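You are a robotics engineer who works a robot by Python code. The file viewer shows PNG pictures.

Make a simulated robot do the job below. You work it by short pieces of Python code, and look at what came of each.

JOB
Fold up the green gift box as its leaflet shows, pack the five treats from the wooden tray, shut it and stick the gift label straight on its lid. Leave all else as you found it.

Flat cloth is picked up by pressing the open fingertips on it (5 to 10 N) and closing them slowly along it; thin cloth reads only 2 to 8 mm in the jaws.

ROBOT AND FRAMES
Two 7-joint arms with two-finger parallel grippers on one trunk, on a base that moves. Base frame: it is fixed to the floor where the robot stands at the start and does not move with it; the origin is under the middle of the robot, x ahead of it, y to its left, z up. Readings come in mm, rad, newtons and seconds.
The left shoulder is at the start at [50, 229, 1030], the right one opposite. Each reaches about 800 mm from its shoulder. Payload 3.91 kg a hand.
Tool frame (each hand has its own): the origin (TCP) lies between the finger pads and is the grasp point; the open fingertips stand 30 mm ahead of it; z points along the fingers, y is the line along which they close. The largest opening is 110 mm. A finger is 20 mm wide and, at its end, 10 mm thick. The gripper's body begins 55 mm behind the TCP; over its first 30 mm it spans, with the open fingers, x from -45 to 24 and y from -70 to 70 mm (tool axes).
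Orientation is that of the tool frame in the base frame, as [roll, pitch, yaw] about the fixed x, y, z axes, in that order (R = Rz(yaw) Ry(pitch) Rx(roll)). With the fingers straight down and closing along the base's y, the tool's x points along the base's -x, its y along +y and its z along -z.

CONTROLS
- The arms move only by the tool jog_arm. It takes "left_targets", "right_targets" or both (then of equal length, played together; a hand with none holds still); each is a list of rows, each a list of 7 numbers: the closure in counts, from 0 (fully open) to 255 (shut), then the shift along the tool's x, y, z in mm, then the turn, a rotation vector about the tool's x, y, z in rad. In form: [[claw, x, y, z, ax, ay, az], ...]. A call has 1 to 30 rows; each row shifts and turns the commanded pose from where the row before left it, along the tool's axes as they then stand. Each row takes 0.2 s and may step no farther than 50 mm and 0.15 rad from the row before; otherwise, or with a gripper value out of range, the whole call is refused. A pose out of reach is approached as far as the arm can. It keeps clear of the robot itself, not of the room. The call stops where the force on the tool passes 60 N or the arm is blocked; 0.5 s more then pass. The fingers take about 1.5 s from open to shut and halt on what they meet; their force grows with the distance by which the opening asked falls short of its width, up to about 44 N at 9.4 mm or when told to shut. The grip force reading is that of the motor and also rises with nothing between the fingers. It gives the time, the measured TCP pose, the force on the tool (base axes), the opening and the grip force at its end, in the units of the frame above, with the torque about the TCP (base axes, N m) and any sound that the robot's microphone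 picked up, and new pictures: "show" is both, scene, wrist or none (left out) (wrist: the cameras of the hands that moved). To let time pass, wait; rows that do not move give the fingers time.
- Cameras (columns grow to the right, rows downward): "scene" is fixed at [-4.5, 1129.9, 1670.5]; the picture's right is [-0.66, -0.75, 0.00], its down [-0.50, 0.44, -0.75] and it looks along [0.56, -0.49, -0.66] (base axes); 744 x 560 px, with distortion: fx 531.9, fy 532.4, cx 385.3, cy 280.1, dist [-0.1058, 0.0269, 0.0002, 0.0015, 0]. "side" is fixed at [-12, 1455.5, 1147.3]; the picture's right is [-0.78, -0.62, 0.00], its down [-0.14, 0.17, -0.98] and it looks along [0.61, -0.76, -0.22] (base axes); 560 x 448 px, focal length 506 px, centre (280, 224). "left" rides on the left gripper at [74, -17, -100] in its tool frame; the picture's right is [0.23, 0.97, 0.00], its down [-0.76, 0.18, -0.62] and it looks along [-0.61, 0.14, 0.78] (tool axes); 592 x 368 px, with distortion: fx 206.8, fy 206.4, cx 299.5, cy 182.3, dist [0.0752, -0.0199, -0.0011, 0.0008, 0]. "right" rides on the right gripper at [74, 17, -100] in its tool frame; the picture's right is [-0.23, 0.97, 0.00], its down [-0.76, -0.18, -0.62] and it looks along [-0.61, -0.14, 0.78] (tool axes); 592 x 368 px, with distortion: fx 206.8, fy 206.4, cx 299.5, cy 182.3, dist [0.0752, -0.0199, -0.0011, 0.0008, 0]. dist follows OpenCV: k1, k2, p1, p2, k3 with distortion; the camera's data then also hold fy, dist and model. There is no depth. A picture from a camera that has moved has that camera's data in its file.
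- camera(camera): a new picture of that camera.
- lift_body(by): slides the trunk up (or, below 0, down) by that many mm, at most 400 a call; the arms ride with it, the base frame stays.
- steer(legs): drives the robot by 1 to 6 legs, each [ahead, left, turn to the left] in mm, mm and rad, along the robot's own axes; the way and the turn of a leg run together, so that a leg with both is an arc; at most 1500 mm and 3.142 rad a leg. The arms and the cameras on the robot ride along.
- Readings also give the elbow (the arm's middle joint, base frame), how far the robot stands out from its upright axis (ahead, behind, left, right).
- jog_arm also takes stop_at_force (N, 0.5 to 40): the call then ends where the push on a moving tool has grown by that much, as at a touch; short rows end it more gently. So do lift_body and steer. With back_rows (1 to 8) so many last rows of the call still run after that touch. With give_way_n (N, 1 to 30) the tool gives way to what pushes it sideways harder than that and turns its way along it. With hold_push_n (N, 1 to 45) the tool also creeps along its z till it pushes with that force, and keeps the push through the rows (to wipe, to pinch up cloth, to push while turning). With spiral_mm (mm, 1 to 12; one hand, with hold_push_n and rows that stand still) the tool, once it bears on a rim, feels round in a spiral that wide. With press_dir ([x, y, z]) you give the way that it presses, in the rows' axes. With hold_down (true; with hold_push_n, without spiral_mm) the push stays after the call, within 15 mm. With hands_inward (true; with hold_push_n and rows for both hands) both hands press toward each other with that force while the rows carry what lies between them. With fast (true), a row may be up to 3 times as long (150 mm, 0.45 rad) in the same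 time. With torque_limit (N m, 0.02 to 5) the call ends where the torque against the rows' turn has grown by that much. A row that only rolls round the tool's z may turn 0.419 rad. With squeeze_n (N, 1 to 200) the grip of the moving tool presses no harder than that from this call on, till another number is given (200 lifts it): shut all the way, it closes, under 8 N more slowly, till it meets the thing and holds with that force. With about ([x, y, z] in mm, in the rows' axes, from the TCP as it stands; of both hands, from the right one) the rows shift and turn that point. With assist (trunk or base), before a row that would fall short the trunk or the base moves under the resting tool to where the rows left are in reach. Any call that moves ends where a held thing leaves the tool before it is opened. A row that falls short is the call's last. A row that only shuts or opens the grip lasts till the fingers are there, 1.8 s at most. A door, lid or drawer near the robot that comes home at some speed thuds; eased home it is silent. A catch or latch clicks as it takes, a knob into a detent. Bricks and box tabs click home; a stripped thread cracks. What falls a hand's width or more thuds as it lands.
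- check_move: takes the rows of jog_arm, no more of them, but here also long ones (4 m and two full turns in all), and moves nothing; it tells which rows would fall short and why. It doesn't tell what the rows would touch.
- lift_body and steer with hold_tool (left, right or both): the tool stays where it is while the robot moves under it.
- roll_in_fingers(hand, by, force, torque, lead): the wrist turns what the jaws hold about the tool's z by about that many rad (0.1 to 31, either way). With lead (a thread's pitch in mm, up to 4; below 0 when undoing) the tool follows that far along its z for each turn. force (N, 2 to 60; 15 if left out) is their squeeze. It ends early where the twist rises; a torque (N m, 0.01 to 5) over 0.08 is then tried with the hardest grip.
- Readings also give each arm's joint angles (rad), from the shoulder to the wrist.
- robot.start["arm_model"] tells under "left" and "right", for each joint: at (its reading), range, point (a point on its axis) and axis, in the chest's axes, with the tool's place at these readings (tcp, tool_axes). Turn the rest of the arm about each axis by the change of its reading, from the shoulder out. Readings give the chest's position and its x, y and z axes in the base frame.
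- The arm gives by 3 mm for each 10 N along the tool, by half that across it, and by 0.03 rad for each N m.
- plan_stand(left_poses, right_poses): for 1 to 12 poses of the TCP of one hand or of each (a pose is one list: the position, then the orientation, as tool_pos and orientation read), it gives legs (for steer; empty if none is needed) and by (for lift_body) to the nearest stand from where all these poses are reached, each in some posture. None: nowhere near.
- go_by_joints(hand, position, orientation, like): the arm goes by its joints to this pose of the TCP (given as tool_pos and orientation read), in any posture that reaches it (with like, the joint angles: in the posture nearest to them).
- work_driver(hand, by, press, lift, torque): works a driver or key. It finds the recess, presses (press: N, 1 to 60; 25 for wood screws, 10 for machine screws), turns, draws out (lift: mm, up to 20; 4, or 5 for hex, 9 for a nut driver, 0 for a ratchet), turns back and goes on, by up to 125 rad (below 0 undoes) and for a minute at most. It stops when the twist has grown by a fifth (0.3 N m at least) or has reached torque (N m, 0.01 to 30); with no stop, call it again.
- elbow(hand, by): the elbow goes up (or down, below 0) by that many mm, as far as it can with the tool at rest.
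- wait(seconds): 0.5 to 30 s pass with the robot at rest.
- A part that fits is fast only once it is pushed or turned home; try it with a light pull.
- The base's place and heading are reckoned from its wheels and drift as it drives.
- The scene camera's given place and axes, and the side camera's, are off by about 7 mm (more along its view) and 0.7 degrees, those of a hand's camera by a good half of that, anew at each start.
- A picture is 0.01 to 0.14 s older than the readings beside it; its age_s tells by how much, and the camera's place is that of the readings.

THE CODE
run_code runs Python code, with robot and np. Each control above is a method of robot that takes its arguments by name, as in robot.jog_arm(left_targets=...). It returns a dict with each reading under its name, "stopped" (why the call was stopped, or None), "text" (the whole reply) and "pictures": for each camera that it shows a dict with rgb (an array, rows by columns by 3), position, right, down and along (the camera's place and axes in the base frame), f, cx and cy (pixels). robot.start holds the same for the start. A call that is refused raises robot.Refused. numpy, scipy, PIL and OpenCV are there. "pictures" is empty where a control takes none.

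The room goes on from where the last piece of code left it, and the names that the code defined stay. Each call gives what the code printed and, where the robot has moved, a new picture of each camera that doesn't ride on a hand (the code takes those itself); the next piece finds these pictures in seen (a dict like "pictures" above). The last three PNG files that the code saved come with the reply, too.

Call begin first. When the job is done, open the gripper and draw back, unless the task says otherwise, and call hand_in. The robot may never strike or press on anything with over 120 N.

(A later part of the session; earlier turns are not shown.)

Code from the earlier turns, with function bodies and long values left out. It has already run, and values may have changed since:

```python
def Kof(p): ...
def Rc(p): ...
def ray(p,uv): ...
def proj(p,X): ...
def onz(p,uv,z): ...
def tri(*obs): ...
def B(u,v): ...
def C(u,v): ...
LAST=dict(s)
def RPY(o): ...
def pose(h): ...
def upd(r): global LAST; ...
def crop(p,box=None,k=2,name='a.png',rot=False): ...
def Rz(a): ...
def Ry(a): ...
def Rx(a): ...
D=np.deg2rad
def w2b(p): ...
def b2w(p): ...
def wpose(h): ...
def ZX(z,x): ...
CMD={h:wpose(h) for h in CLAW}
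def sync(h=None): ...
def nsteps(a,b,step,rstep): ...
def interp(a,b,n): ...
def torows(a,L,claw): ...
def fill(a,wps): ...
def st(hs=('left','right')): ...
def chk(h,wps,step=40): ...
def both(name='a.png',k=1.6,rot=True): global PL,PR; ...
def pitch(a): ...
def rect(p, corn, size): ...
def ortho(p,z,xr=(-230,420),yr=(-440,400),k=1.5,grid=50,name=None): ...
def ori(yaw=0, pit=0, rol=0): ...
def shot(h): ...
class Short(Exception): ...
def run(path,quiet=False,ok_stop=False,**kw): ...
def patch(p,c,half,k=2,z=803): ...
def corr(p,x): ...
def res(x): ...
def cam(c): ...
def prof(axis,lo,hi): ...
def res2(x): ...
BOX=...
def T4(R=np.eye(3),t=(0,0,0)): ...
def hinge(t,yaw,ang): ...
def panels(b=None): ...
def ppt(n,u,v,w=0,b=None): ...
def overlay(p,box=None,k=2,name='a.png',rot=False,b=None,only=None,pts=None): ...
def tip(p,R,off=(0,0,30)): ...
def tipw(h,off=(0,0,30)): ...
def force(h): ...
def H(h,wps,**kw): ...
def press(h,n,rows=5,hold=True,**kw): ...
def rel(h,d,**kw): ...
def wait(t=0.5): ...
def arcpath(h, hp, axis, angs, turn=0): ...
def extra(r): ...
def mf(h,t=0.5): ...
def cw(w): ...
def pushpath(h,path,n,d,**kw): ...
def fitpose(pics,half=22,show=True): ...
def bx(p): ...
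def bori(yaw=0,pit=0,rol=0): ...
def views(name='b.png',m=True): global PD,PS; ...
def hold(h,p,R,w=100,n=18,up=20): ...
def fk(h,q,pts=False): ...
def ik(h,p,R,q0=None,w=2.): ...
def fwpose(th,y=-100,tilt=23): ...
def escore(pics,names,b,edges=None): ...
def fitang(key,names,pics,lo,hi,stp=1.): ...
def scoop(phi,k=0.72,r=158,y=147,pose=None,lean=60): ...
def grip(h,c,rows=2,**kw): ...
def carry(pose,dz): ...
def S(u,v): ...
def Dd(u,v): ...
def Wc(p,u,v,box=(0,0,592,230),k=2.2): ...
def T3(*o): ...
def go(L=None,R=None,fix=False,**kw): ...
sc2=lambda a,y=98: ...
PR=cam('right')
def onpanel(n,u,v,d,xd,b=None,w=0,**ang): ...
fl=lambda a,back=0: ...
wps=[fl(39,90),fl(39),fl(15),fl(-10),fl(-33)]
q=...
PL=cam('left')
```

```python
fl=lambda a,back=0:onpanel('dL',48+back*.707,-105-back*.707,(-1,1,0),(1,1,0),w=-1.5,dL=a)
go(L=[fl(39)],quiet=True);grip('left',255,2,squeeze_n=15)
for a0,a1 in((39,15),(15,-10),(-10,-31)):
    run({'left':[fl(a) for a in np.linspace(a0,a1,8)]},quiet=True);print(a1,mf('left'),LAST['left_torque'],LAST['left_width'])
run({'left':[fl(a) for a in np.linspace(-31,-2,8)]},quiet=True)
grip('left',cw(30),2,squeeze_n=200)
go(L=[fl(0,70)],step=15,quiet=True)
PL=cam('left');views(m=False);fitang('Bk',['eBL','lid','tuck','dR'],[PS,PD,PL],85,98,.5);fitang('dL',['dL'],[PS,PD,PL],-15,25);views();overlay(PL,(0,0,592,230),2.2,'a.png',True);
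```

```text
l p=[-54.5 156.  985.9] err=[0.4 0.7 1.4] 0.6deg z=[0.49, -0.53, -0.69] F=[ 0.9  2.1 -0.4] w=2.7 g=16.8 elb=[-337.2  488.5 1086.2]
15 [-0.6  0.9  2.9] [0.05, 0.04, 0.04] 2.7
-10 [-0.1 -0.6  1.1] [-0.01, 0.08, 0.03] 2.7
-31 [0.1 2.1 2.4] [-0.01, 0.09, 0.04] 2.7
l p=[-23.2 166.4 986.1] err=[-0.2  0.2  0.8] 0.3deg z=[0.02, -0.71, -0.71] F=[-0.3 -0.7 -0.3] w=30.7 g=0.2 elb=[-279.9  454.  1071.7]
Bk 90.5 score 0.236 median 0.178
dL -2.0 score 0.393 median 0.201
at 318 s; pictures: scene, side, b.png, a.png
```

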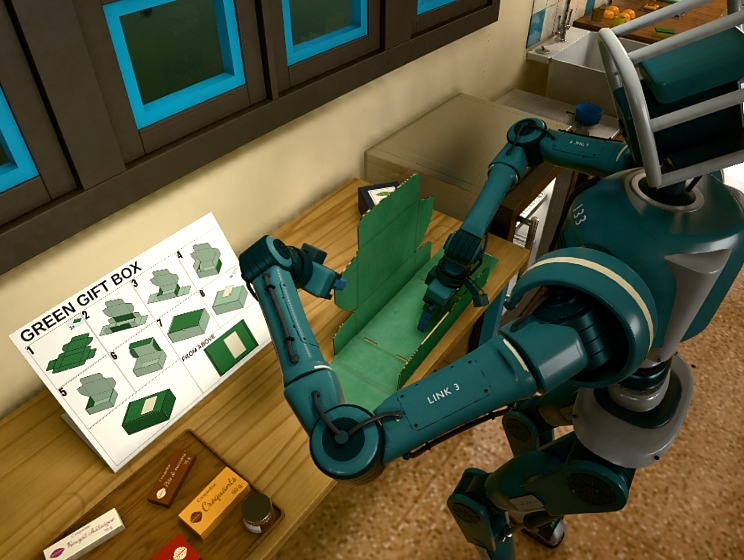

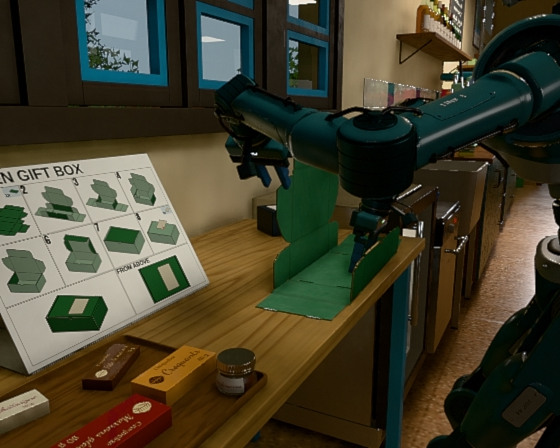

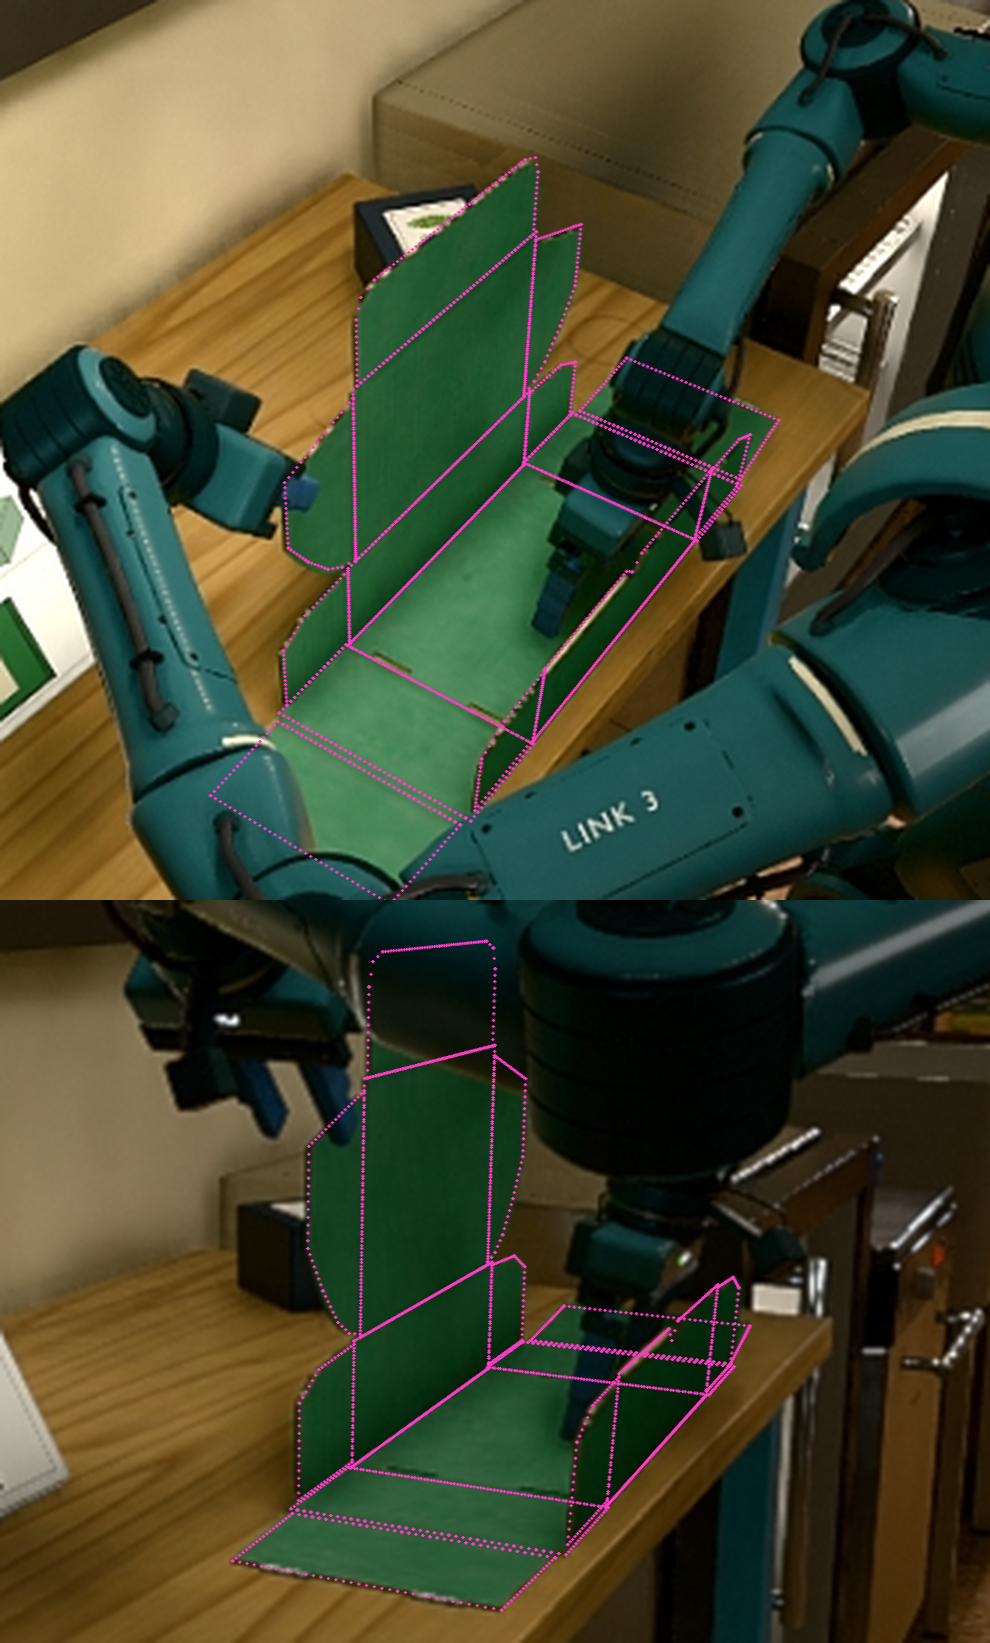

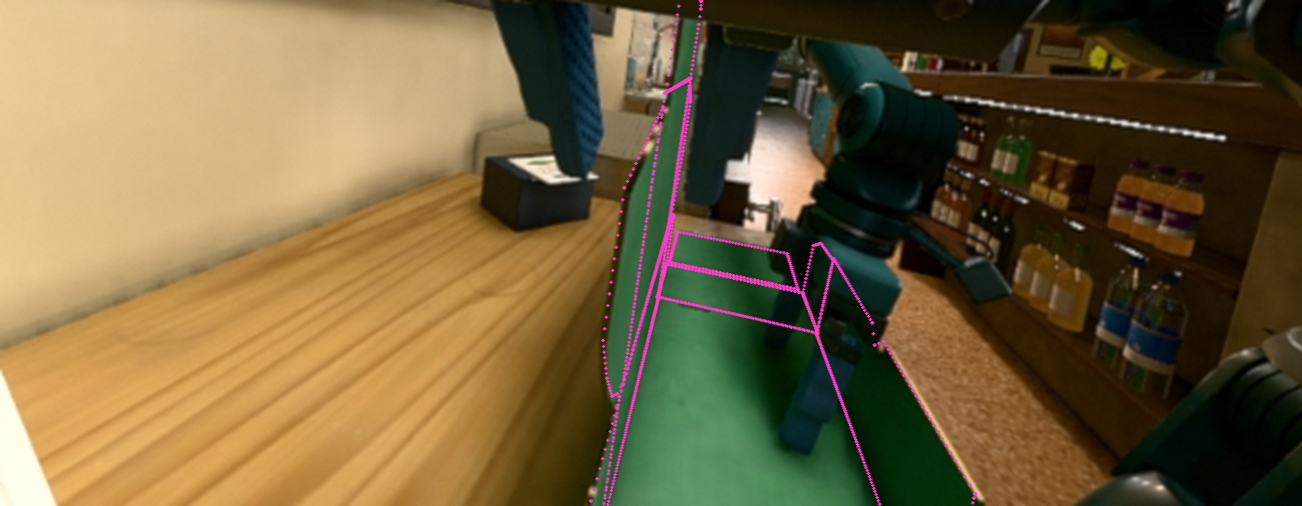

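```python
def pushon(n,u,v,R,gap=0,b=None,**ang):
    T=panels({**(b or BOX),**ang})[n][0];nn=T[:3,2];sup=10*abs(nn@R[:,0])+10*abs(nn@R[:,1])
    return tip((T@[u,v,-3-sup-gap,1])[:3],R)
ESG={'eBL':-1,'eFL':1,'eFR':-1,'eBR':1}
def earpose(n,a,gap=0,u=60):
    sd=1 if n[2]=='L' else -1
    R=bori(0,10*min(max(a,0)/60,1) if n[1]=='B' else 0,-50*sd)
    return pushon(n,u,22*ESG[n],R,gap,**{n:a})
def lift(w,d): return (w[0]+np.array(d,float),w[1])
w=earpose('eBL',0,8)
wps=[lift(w,[0,70,110]),lift(w,[0,35,30]),w]
chk('left',wps+[earpose('eBL',a) for a in(30,60,90,120)])
go(L=wps,cl=255,step=20,fix=True)
run({'left':[earpose('eBL',a) for a in np.linspace(0,60,13)]},quiet=True);print(mf('left'))
run({'left':[earpose('eBL',a) for a in np.linspace(60,120,13)]},quiet=True);print(mf('left'),wpose('left')[0]-CMD['left'][0])
BOX['eBL']=120;PL=cam('left');overlay(PL,(0,0,592,230),2.2,'c.png',True);
run({'left':[earpose('eBL',a) for a in np.linspace(120,75,8)]},quiet=True)
rel('left',[-30,50,40],quiet=True)
PL=cam('left');views(m=False);fitang('eBL',['eBL'],[PS,PD,PL],70,110);views();overlay(PL,(0,0,592,230),2.2,'a.png',True);
```

```text
left every row is in reach
l p=[ -1.1 211.1 845. ] err=[ 1.3 -0.   1.2] 0.2deg z=[0.03, -0.77, -0.64] F=[ 0.3 -0.1 -0.1] w=0.0 g=34.6 elb=[-284.6  435.8 1042.3]
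l p=[ -2.6 212.8 843.2] err=[-0.2  1.7 -0.6] 0.3deg z=[0.03, -0.77, -0.64] F=[-0.1  0.7  0.3] w=0.0 g=34.4 elb=[-287.2  439.  1040.8]
[-0.5  0.8  0.7]
[-1.1  0.2  0.6] [ 0.4  1.6 -1.1]
eBL 78.0 score 0.414 median 0.178
at 333 s; pictures: scene, side, c.png, b.png, a.png
```

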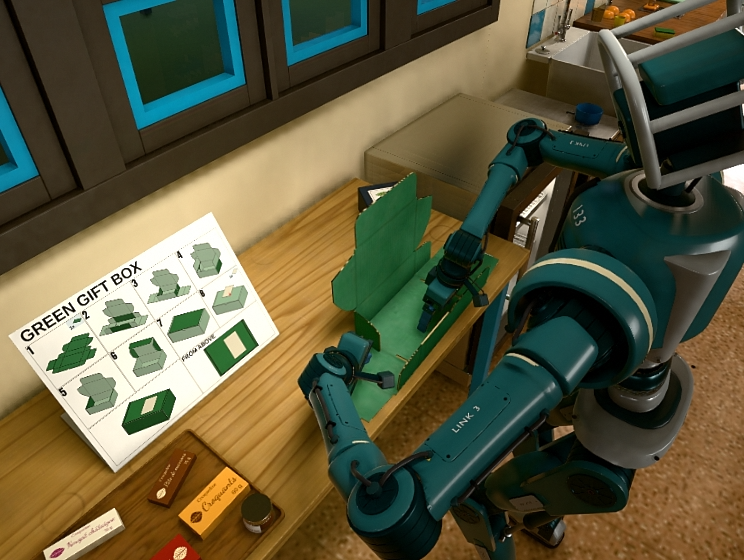

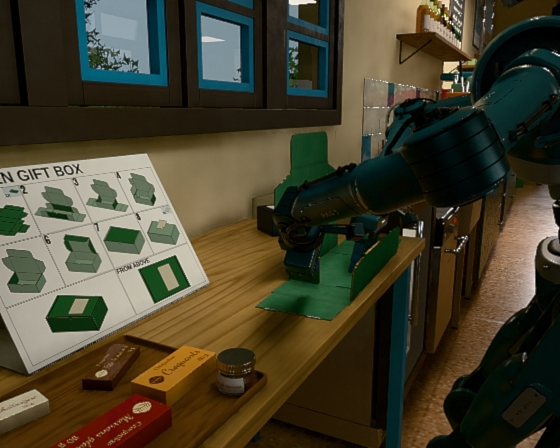

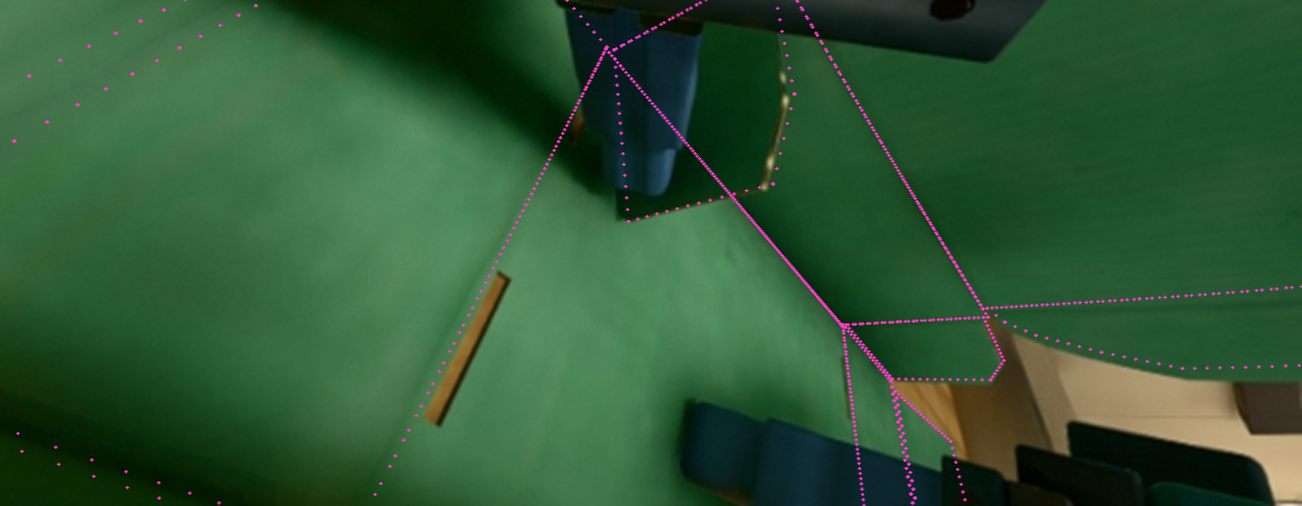

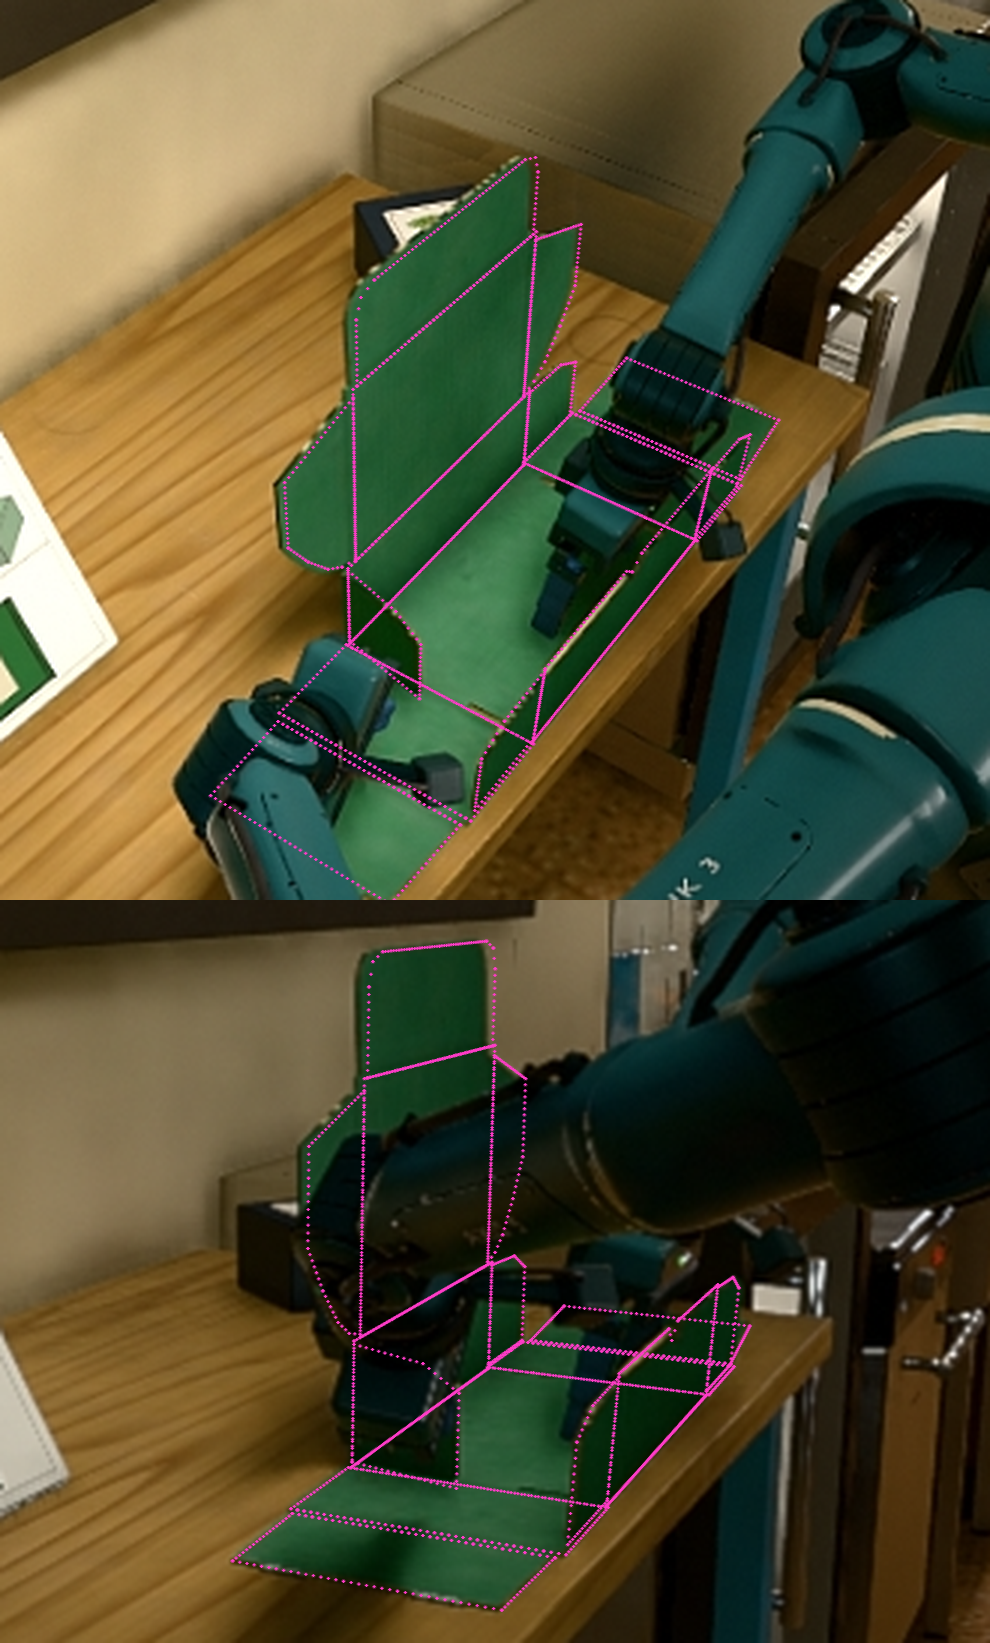

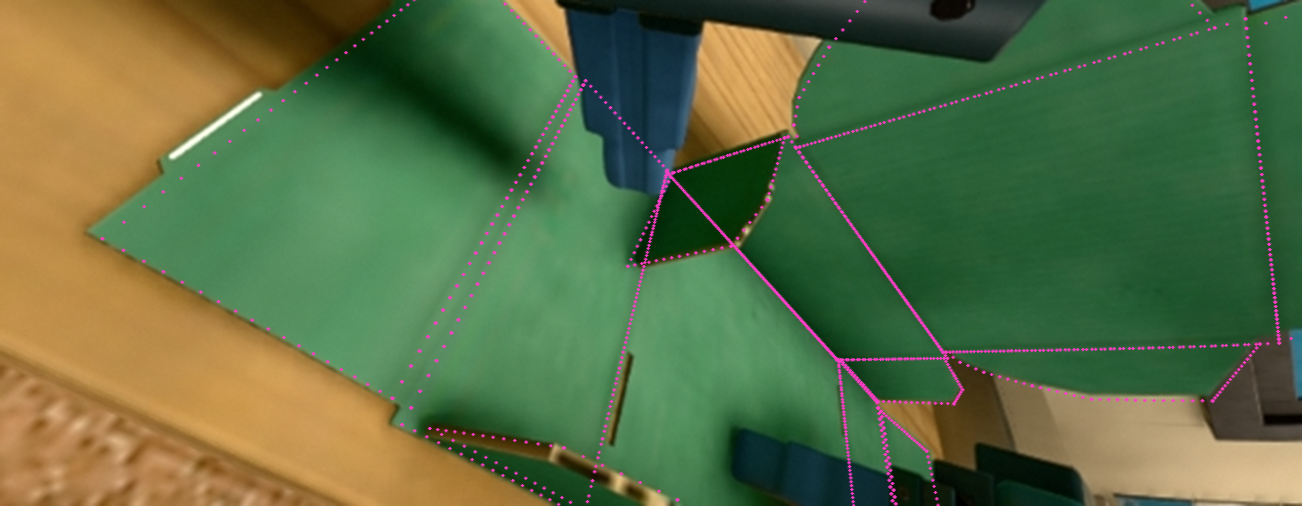

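```python
def fold_ear(n,a0,a1,approach=True):
    h='left' if n[2]=='L' else 'right';sd=1 if h=='left' else -1
    w=earpose(n,a0,8)
    H(h,([lift(w,[0,55*sd,90]),lift(w,[0,30*sd,25])] if approach else [])+[w],step=20,quiet=True)
    N=int((a1-a0)/5)+1
    run({h:[earpose(n,a) for a in np.linspace(a0,a1,N)]},quiet=True);print(n,mf(h),wpose(h)[0]-CMD[h][0])
    run({h:[earpose(n,a) for a in np.linspace(a1,80,8)]},quiet=True)
    rel(h,[-20 if n[1]=='B' else 0,55*sd,50],quiet=True)
    p=cam(h);views(m=False);fitang(n,[n],[PS,PD,p],70,115);return p
PL=fold_ear('eBL',76,133,False)
overlay(PL,(0,0,592,230),2.2,'c.png',True);
w=earpose('eFL',0,8);r=chk('left',[lift(w,[60,55,110]),lift(w,[0,55,90]),lift(w,[0,30,25]),w]+[earpose('eFL',a) for a in(30,60,90,133)])
if 'every row' in r['text']:
    go(L=[lift(w,[60,55,110])],quiet=True)
    PL=fold_ear('eFL',0,133)
views();overlay(PL,(0,0,592,230),2.2,'a.png',True);
```

```text
eBL [-0.2  1.3 -0.3] [ 1.   0.8 -3.2]
eBL 87.0 score 0.371 median 0.208
left every row is in reach
eFL [-0.1  1.2  0.1] [ 0.5 -0.5  0.3]
eFL 89.0 score 0.417 median 0.271
at 352 s; pictures: scene, side, c.png, b.png, a.png
```

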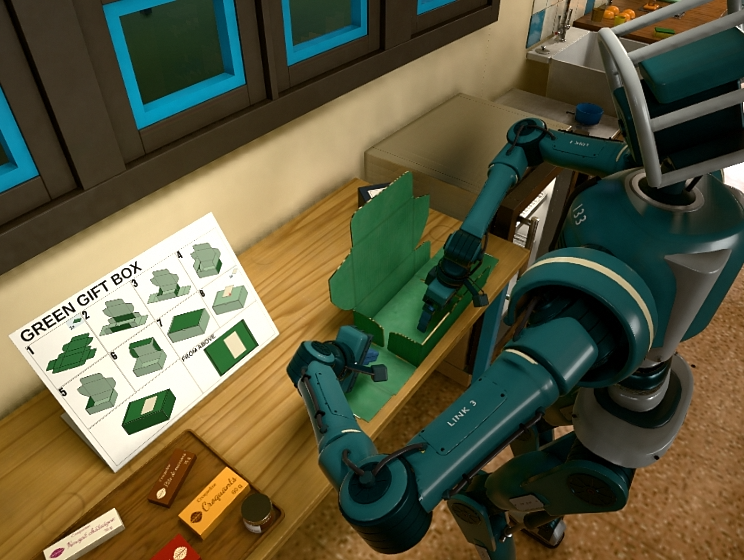

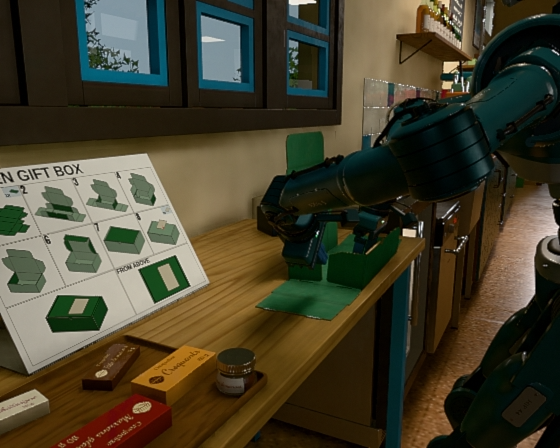

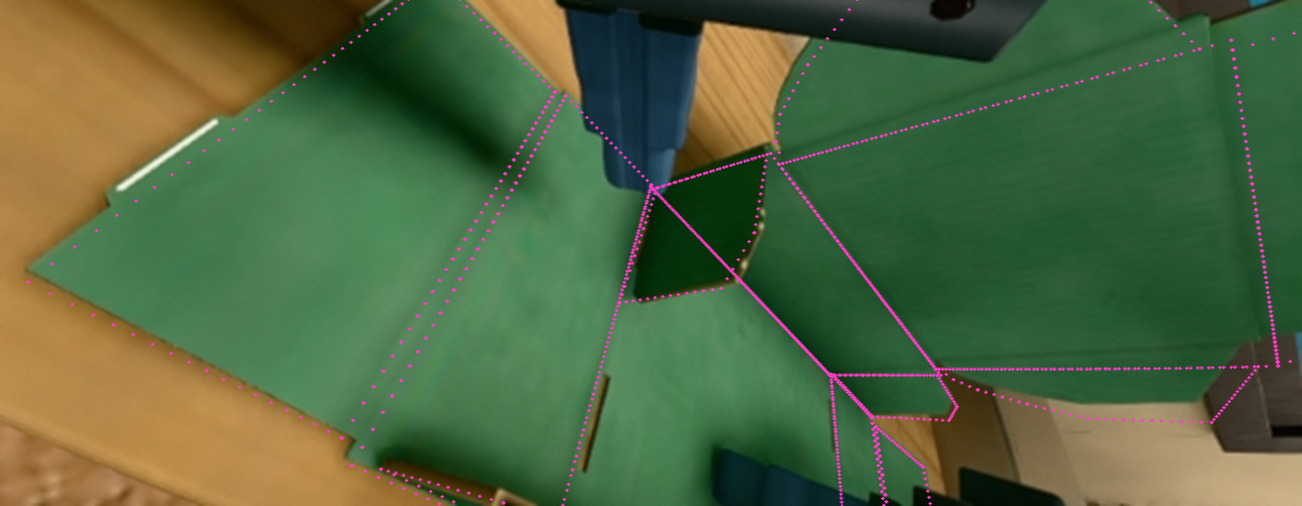

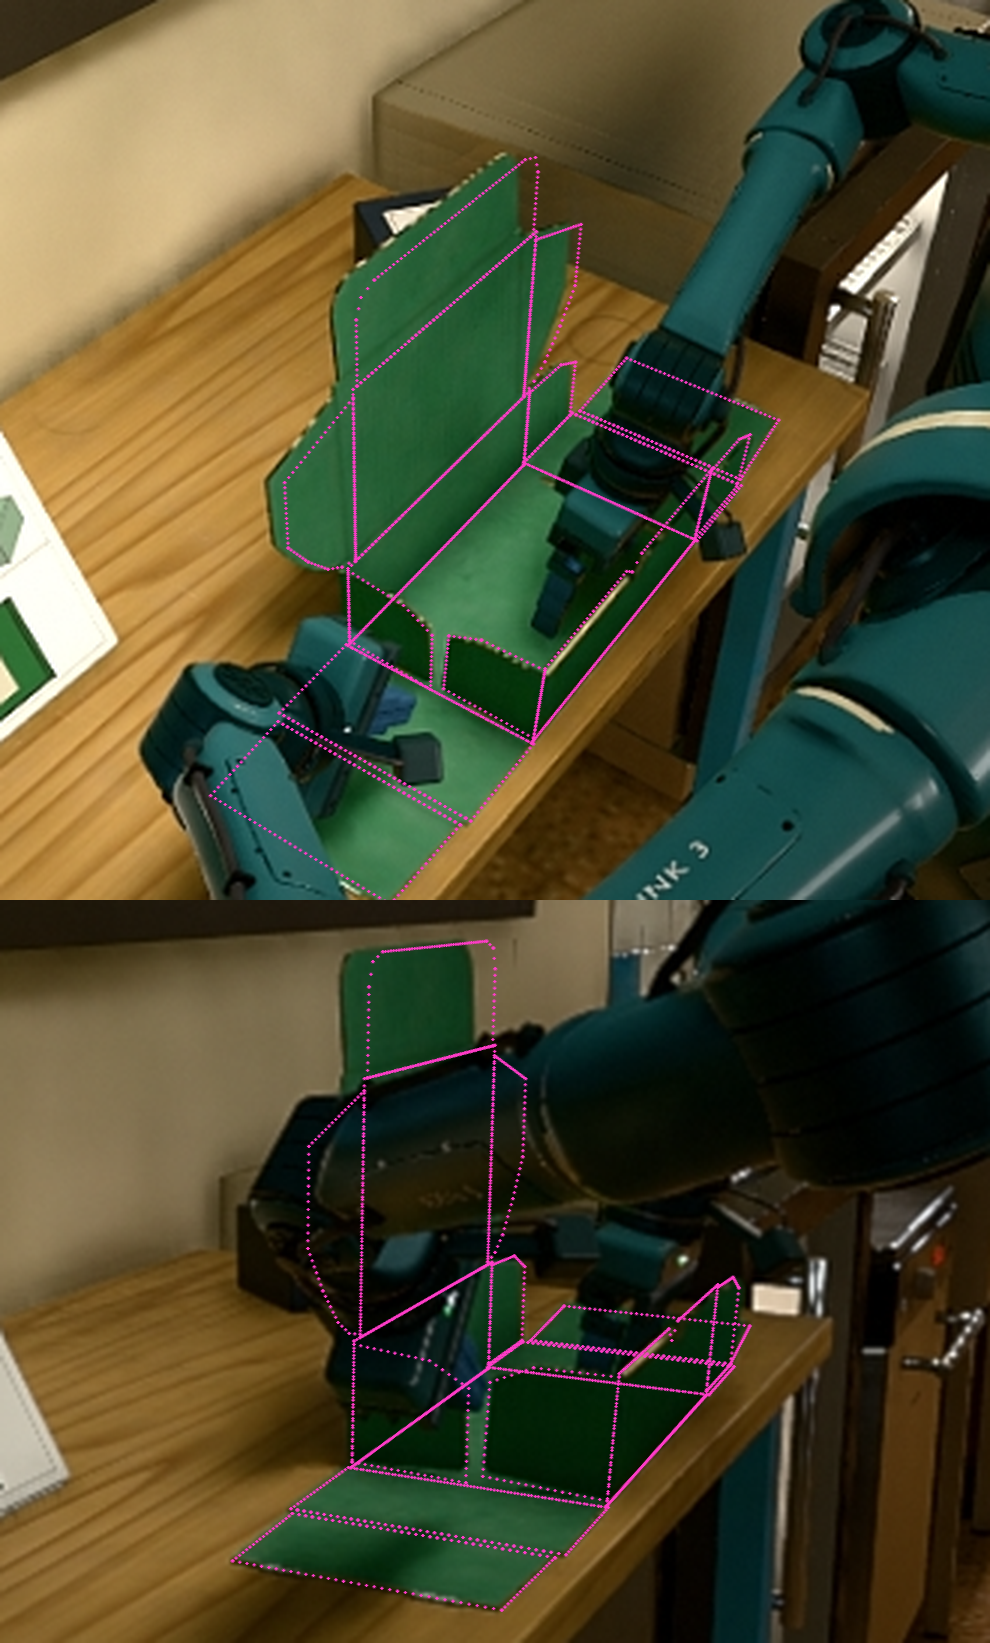

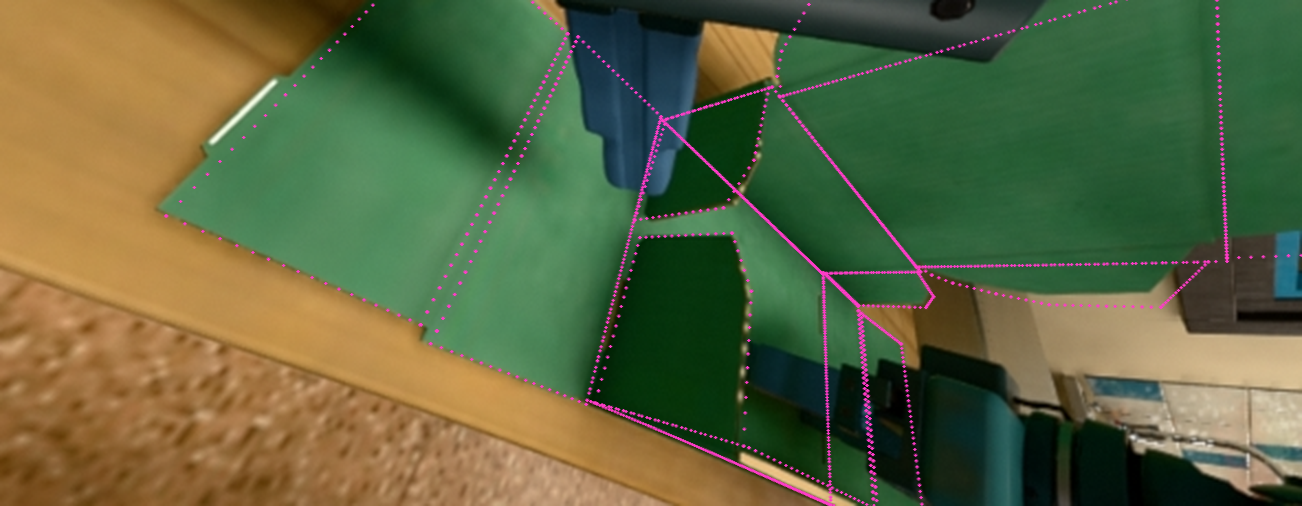

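```python
BOX['Bk']=87
def release(h,up=110):
    p,R=CMD[h];H(h,[p+[0,0,15]],step=5,quiet=True);H(h,[p+[0,0,up]],quiet=True)
release('right',120)
go(R=[tip([-150,-260,950],ori(0,0,25))],cr=255,quiet=True)
go(L=[([-130,200,960],ori(0,0,-20)),tip(bx([-25,25,100]),bori(0,6))],cl=cw(100),quiet=True)
PL=cam('left');PR=cam('right');fitpose([PL,PR])
Rh=bori(0,6);go(L=[tip(bx([-22,25,7]),Rh)],step=12,fix=True,quiet=True)
press('left',25,press_dir=[float(v) for v in Rh.T@[0,0,-1]])
views(m=False);fitang('Bk',['eBR','lid','tuck','dR','dL'],[PS,PD,PR],82,95,.5);fitang('F',['F','eFR'],[PS,PD,PR],78,95,.5)
for n in('eBR','eFR'):
    w=earpose(n,0,8);chk('right',[lift(w,[0,-55,90]),lift(w,[0,-30,25]),w]+[earpose(n,a) for a in(30,60,90,135)])
    q,er=ik('right',*w);print(fk('right',q,True)[2][[3,5]])
overlay(PR,(0,0,592,230),2.2,'a.png',True);views()
```

```text
box pose [-92.67, 6.94, 2.09] n 6 res 1.6
l p=[-117.2   30.8  832.8] err=[0. 0. 0.] 0.0deg z=[0.1, 0.01, -0.99] F=[-3.8  6.2 28.8] w=100.8 g=0.9 elb=[-203.   323.9 1037.8]
Bk 87.0 score 0.251 median 0.152
F 83.5 score 0.326 median 0.257
right right hand would fall short: row 2, 3 (row 2: joint 7 at its end (1 is at the shoulder); short by 26.0 mm and 0.0 rad; another posture of the arm reaches the last pose; with assist the robot looks for a place from which the rows are in reach)
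[[-283.6 -388.5  986.4]
 [  10.8 -328.5  976.8]]
right every row is in reach
[[-408.5 -514.7 1065.9]
 [-182.5 -345.2  963.3]]
at 363 s; pictures: scene, side, a.png, b.png
```

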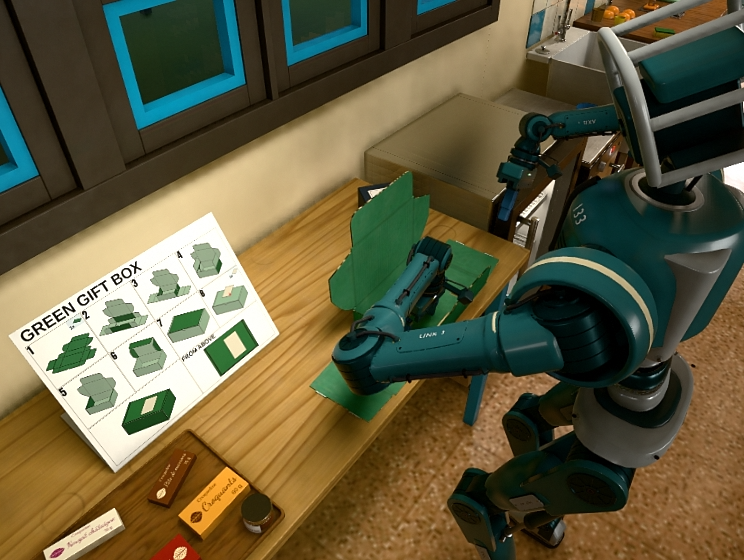

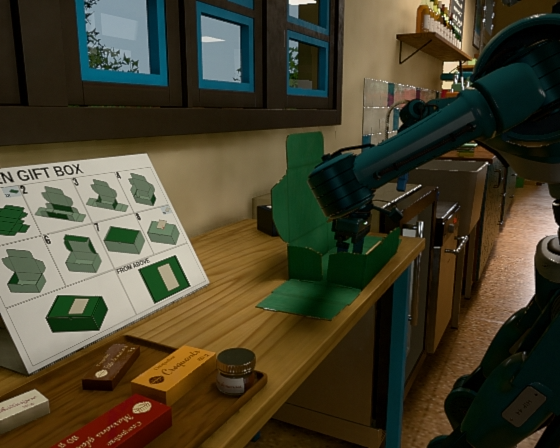

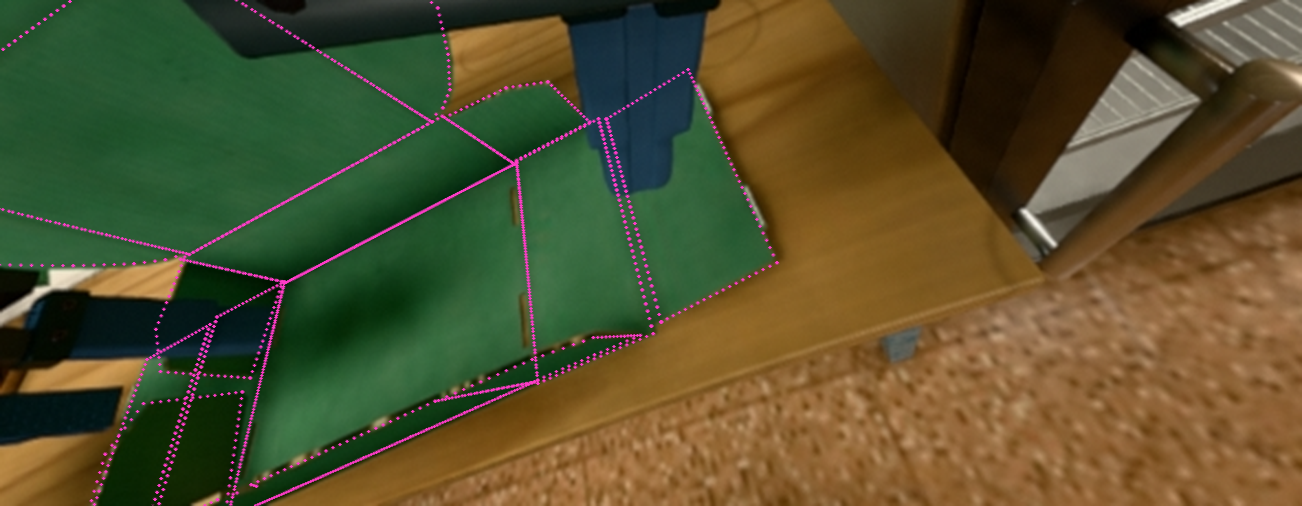

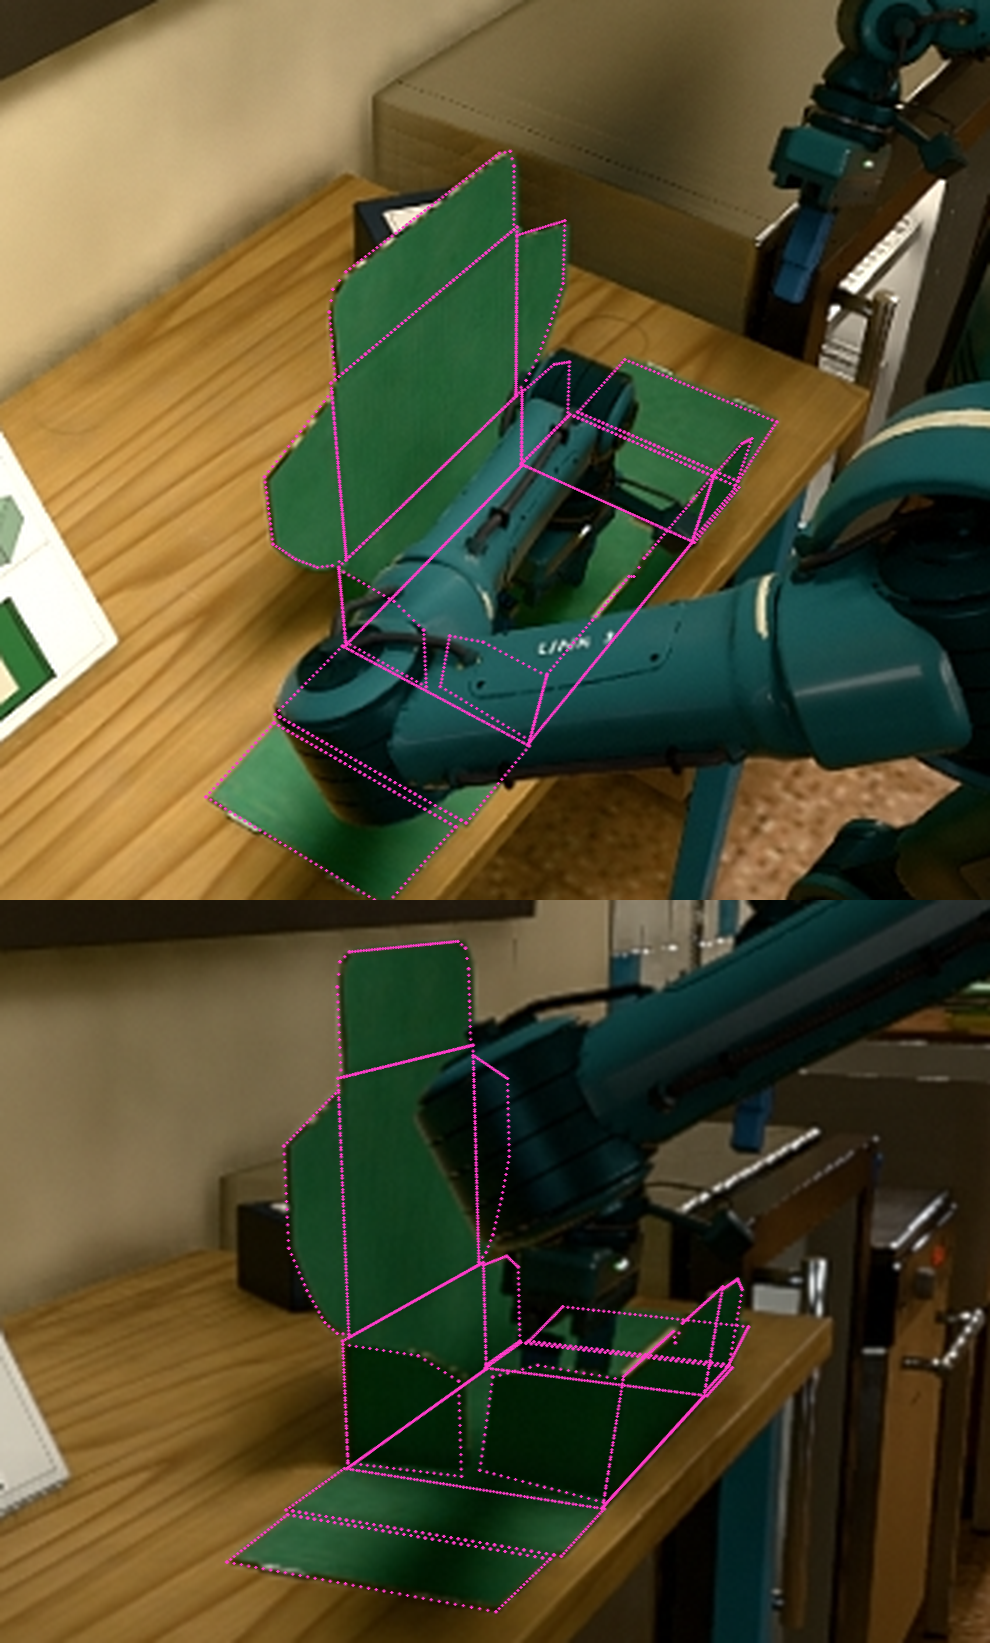

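```python
def earpose(n,a,gap=0,u=60):
    sd=1 if n[2]=='L' else -1
    R=bori(0,10*min(max(a,0)/60,1) if n[1]=='B' else 0,-50*sd)
    if n=='eBR': R=R@Rz(D(25*(1-min(max(a,0)/90,1))))
    return pushon(n,u,22*ESG[n],R,gap,**{n:a})
n='eBR';w=earpose(n,0,8);wps=[lift(w,[0,-55,90]),lift(w,[0,-30,25]),w]+[earpose(n,a) for a in(30,60,90,135)]
r=chk('right',wps);q=None
for w in wps:
    q,er=ik('right',*w,q);print(np.round(q,2).tolist(),round(er,1))
if 'every row' in r['text']:
    PR=fold_ear('eBR',0,136);overlay(PR,(0,0,592,230),2.2,'c.png',True)
    w=earpose('eFR',0,8);go(R=[lift(w,[60,-55,110])],quiet=True)
    PR=fold_ear('eFR',0,135);overlay(PR,(0,0,592,230),2.2,'a.png',True);views()
```

```text
right every row is in reach
[1.25, 0.88, -1.49, 1.2, -0.79, 1.21, -2.71] 0.0
[1.14, 0.78, -1.51, 1.1, -0.79, 1.13, -2.8] 0.0
[1.1, 0.71, -1.52, 1.08, -0.81, 1.06, -2.8] 0.0
[1.04, 0.9, -1.51, 1.42, -0.87, 0.84, -2.85] 0.0
[1.0, 0.99, -1.53, 1.63, -0.98, 0.64, -2.89] 0.0
[1.01, 0.96, -1.57, 1.72, -1.09, 0.55, -2.89] 0.0
[1.06, 0.86, -1.63, 1.71, -1.2, 0.49, -2.73] 0.0
eBR [-0.2 -1.2  0.1] [ 0.3 -1.5  0.1]
eBR 89.0 score 0.334 median 0.243
eFR [ 0.6 -0.8  0.8] [1.6 1.3 1. ]
eFR 90.0 score 0.382 median 0.258
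at 390 s; pictures: scene, side, c.png, a.png, b.png
```

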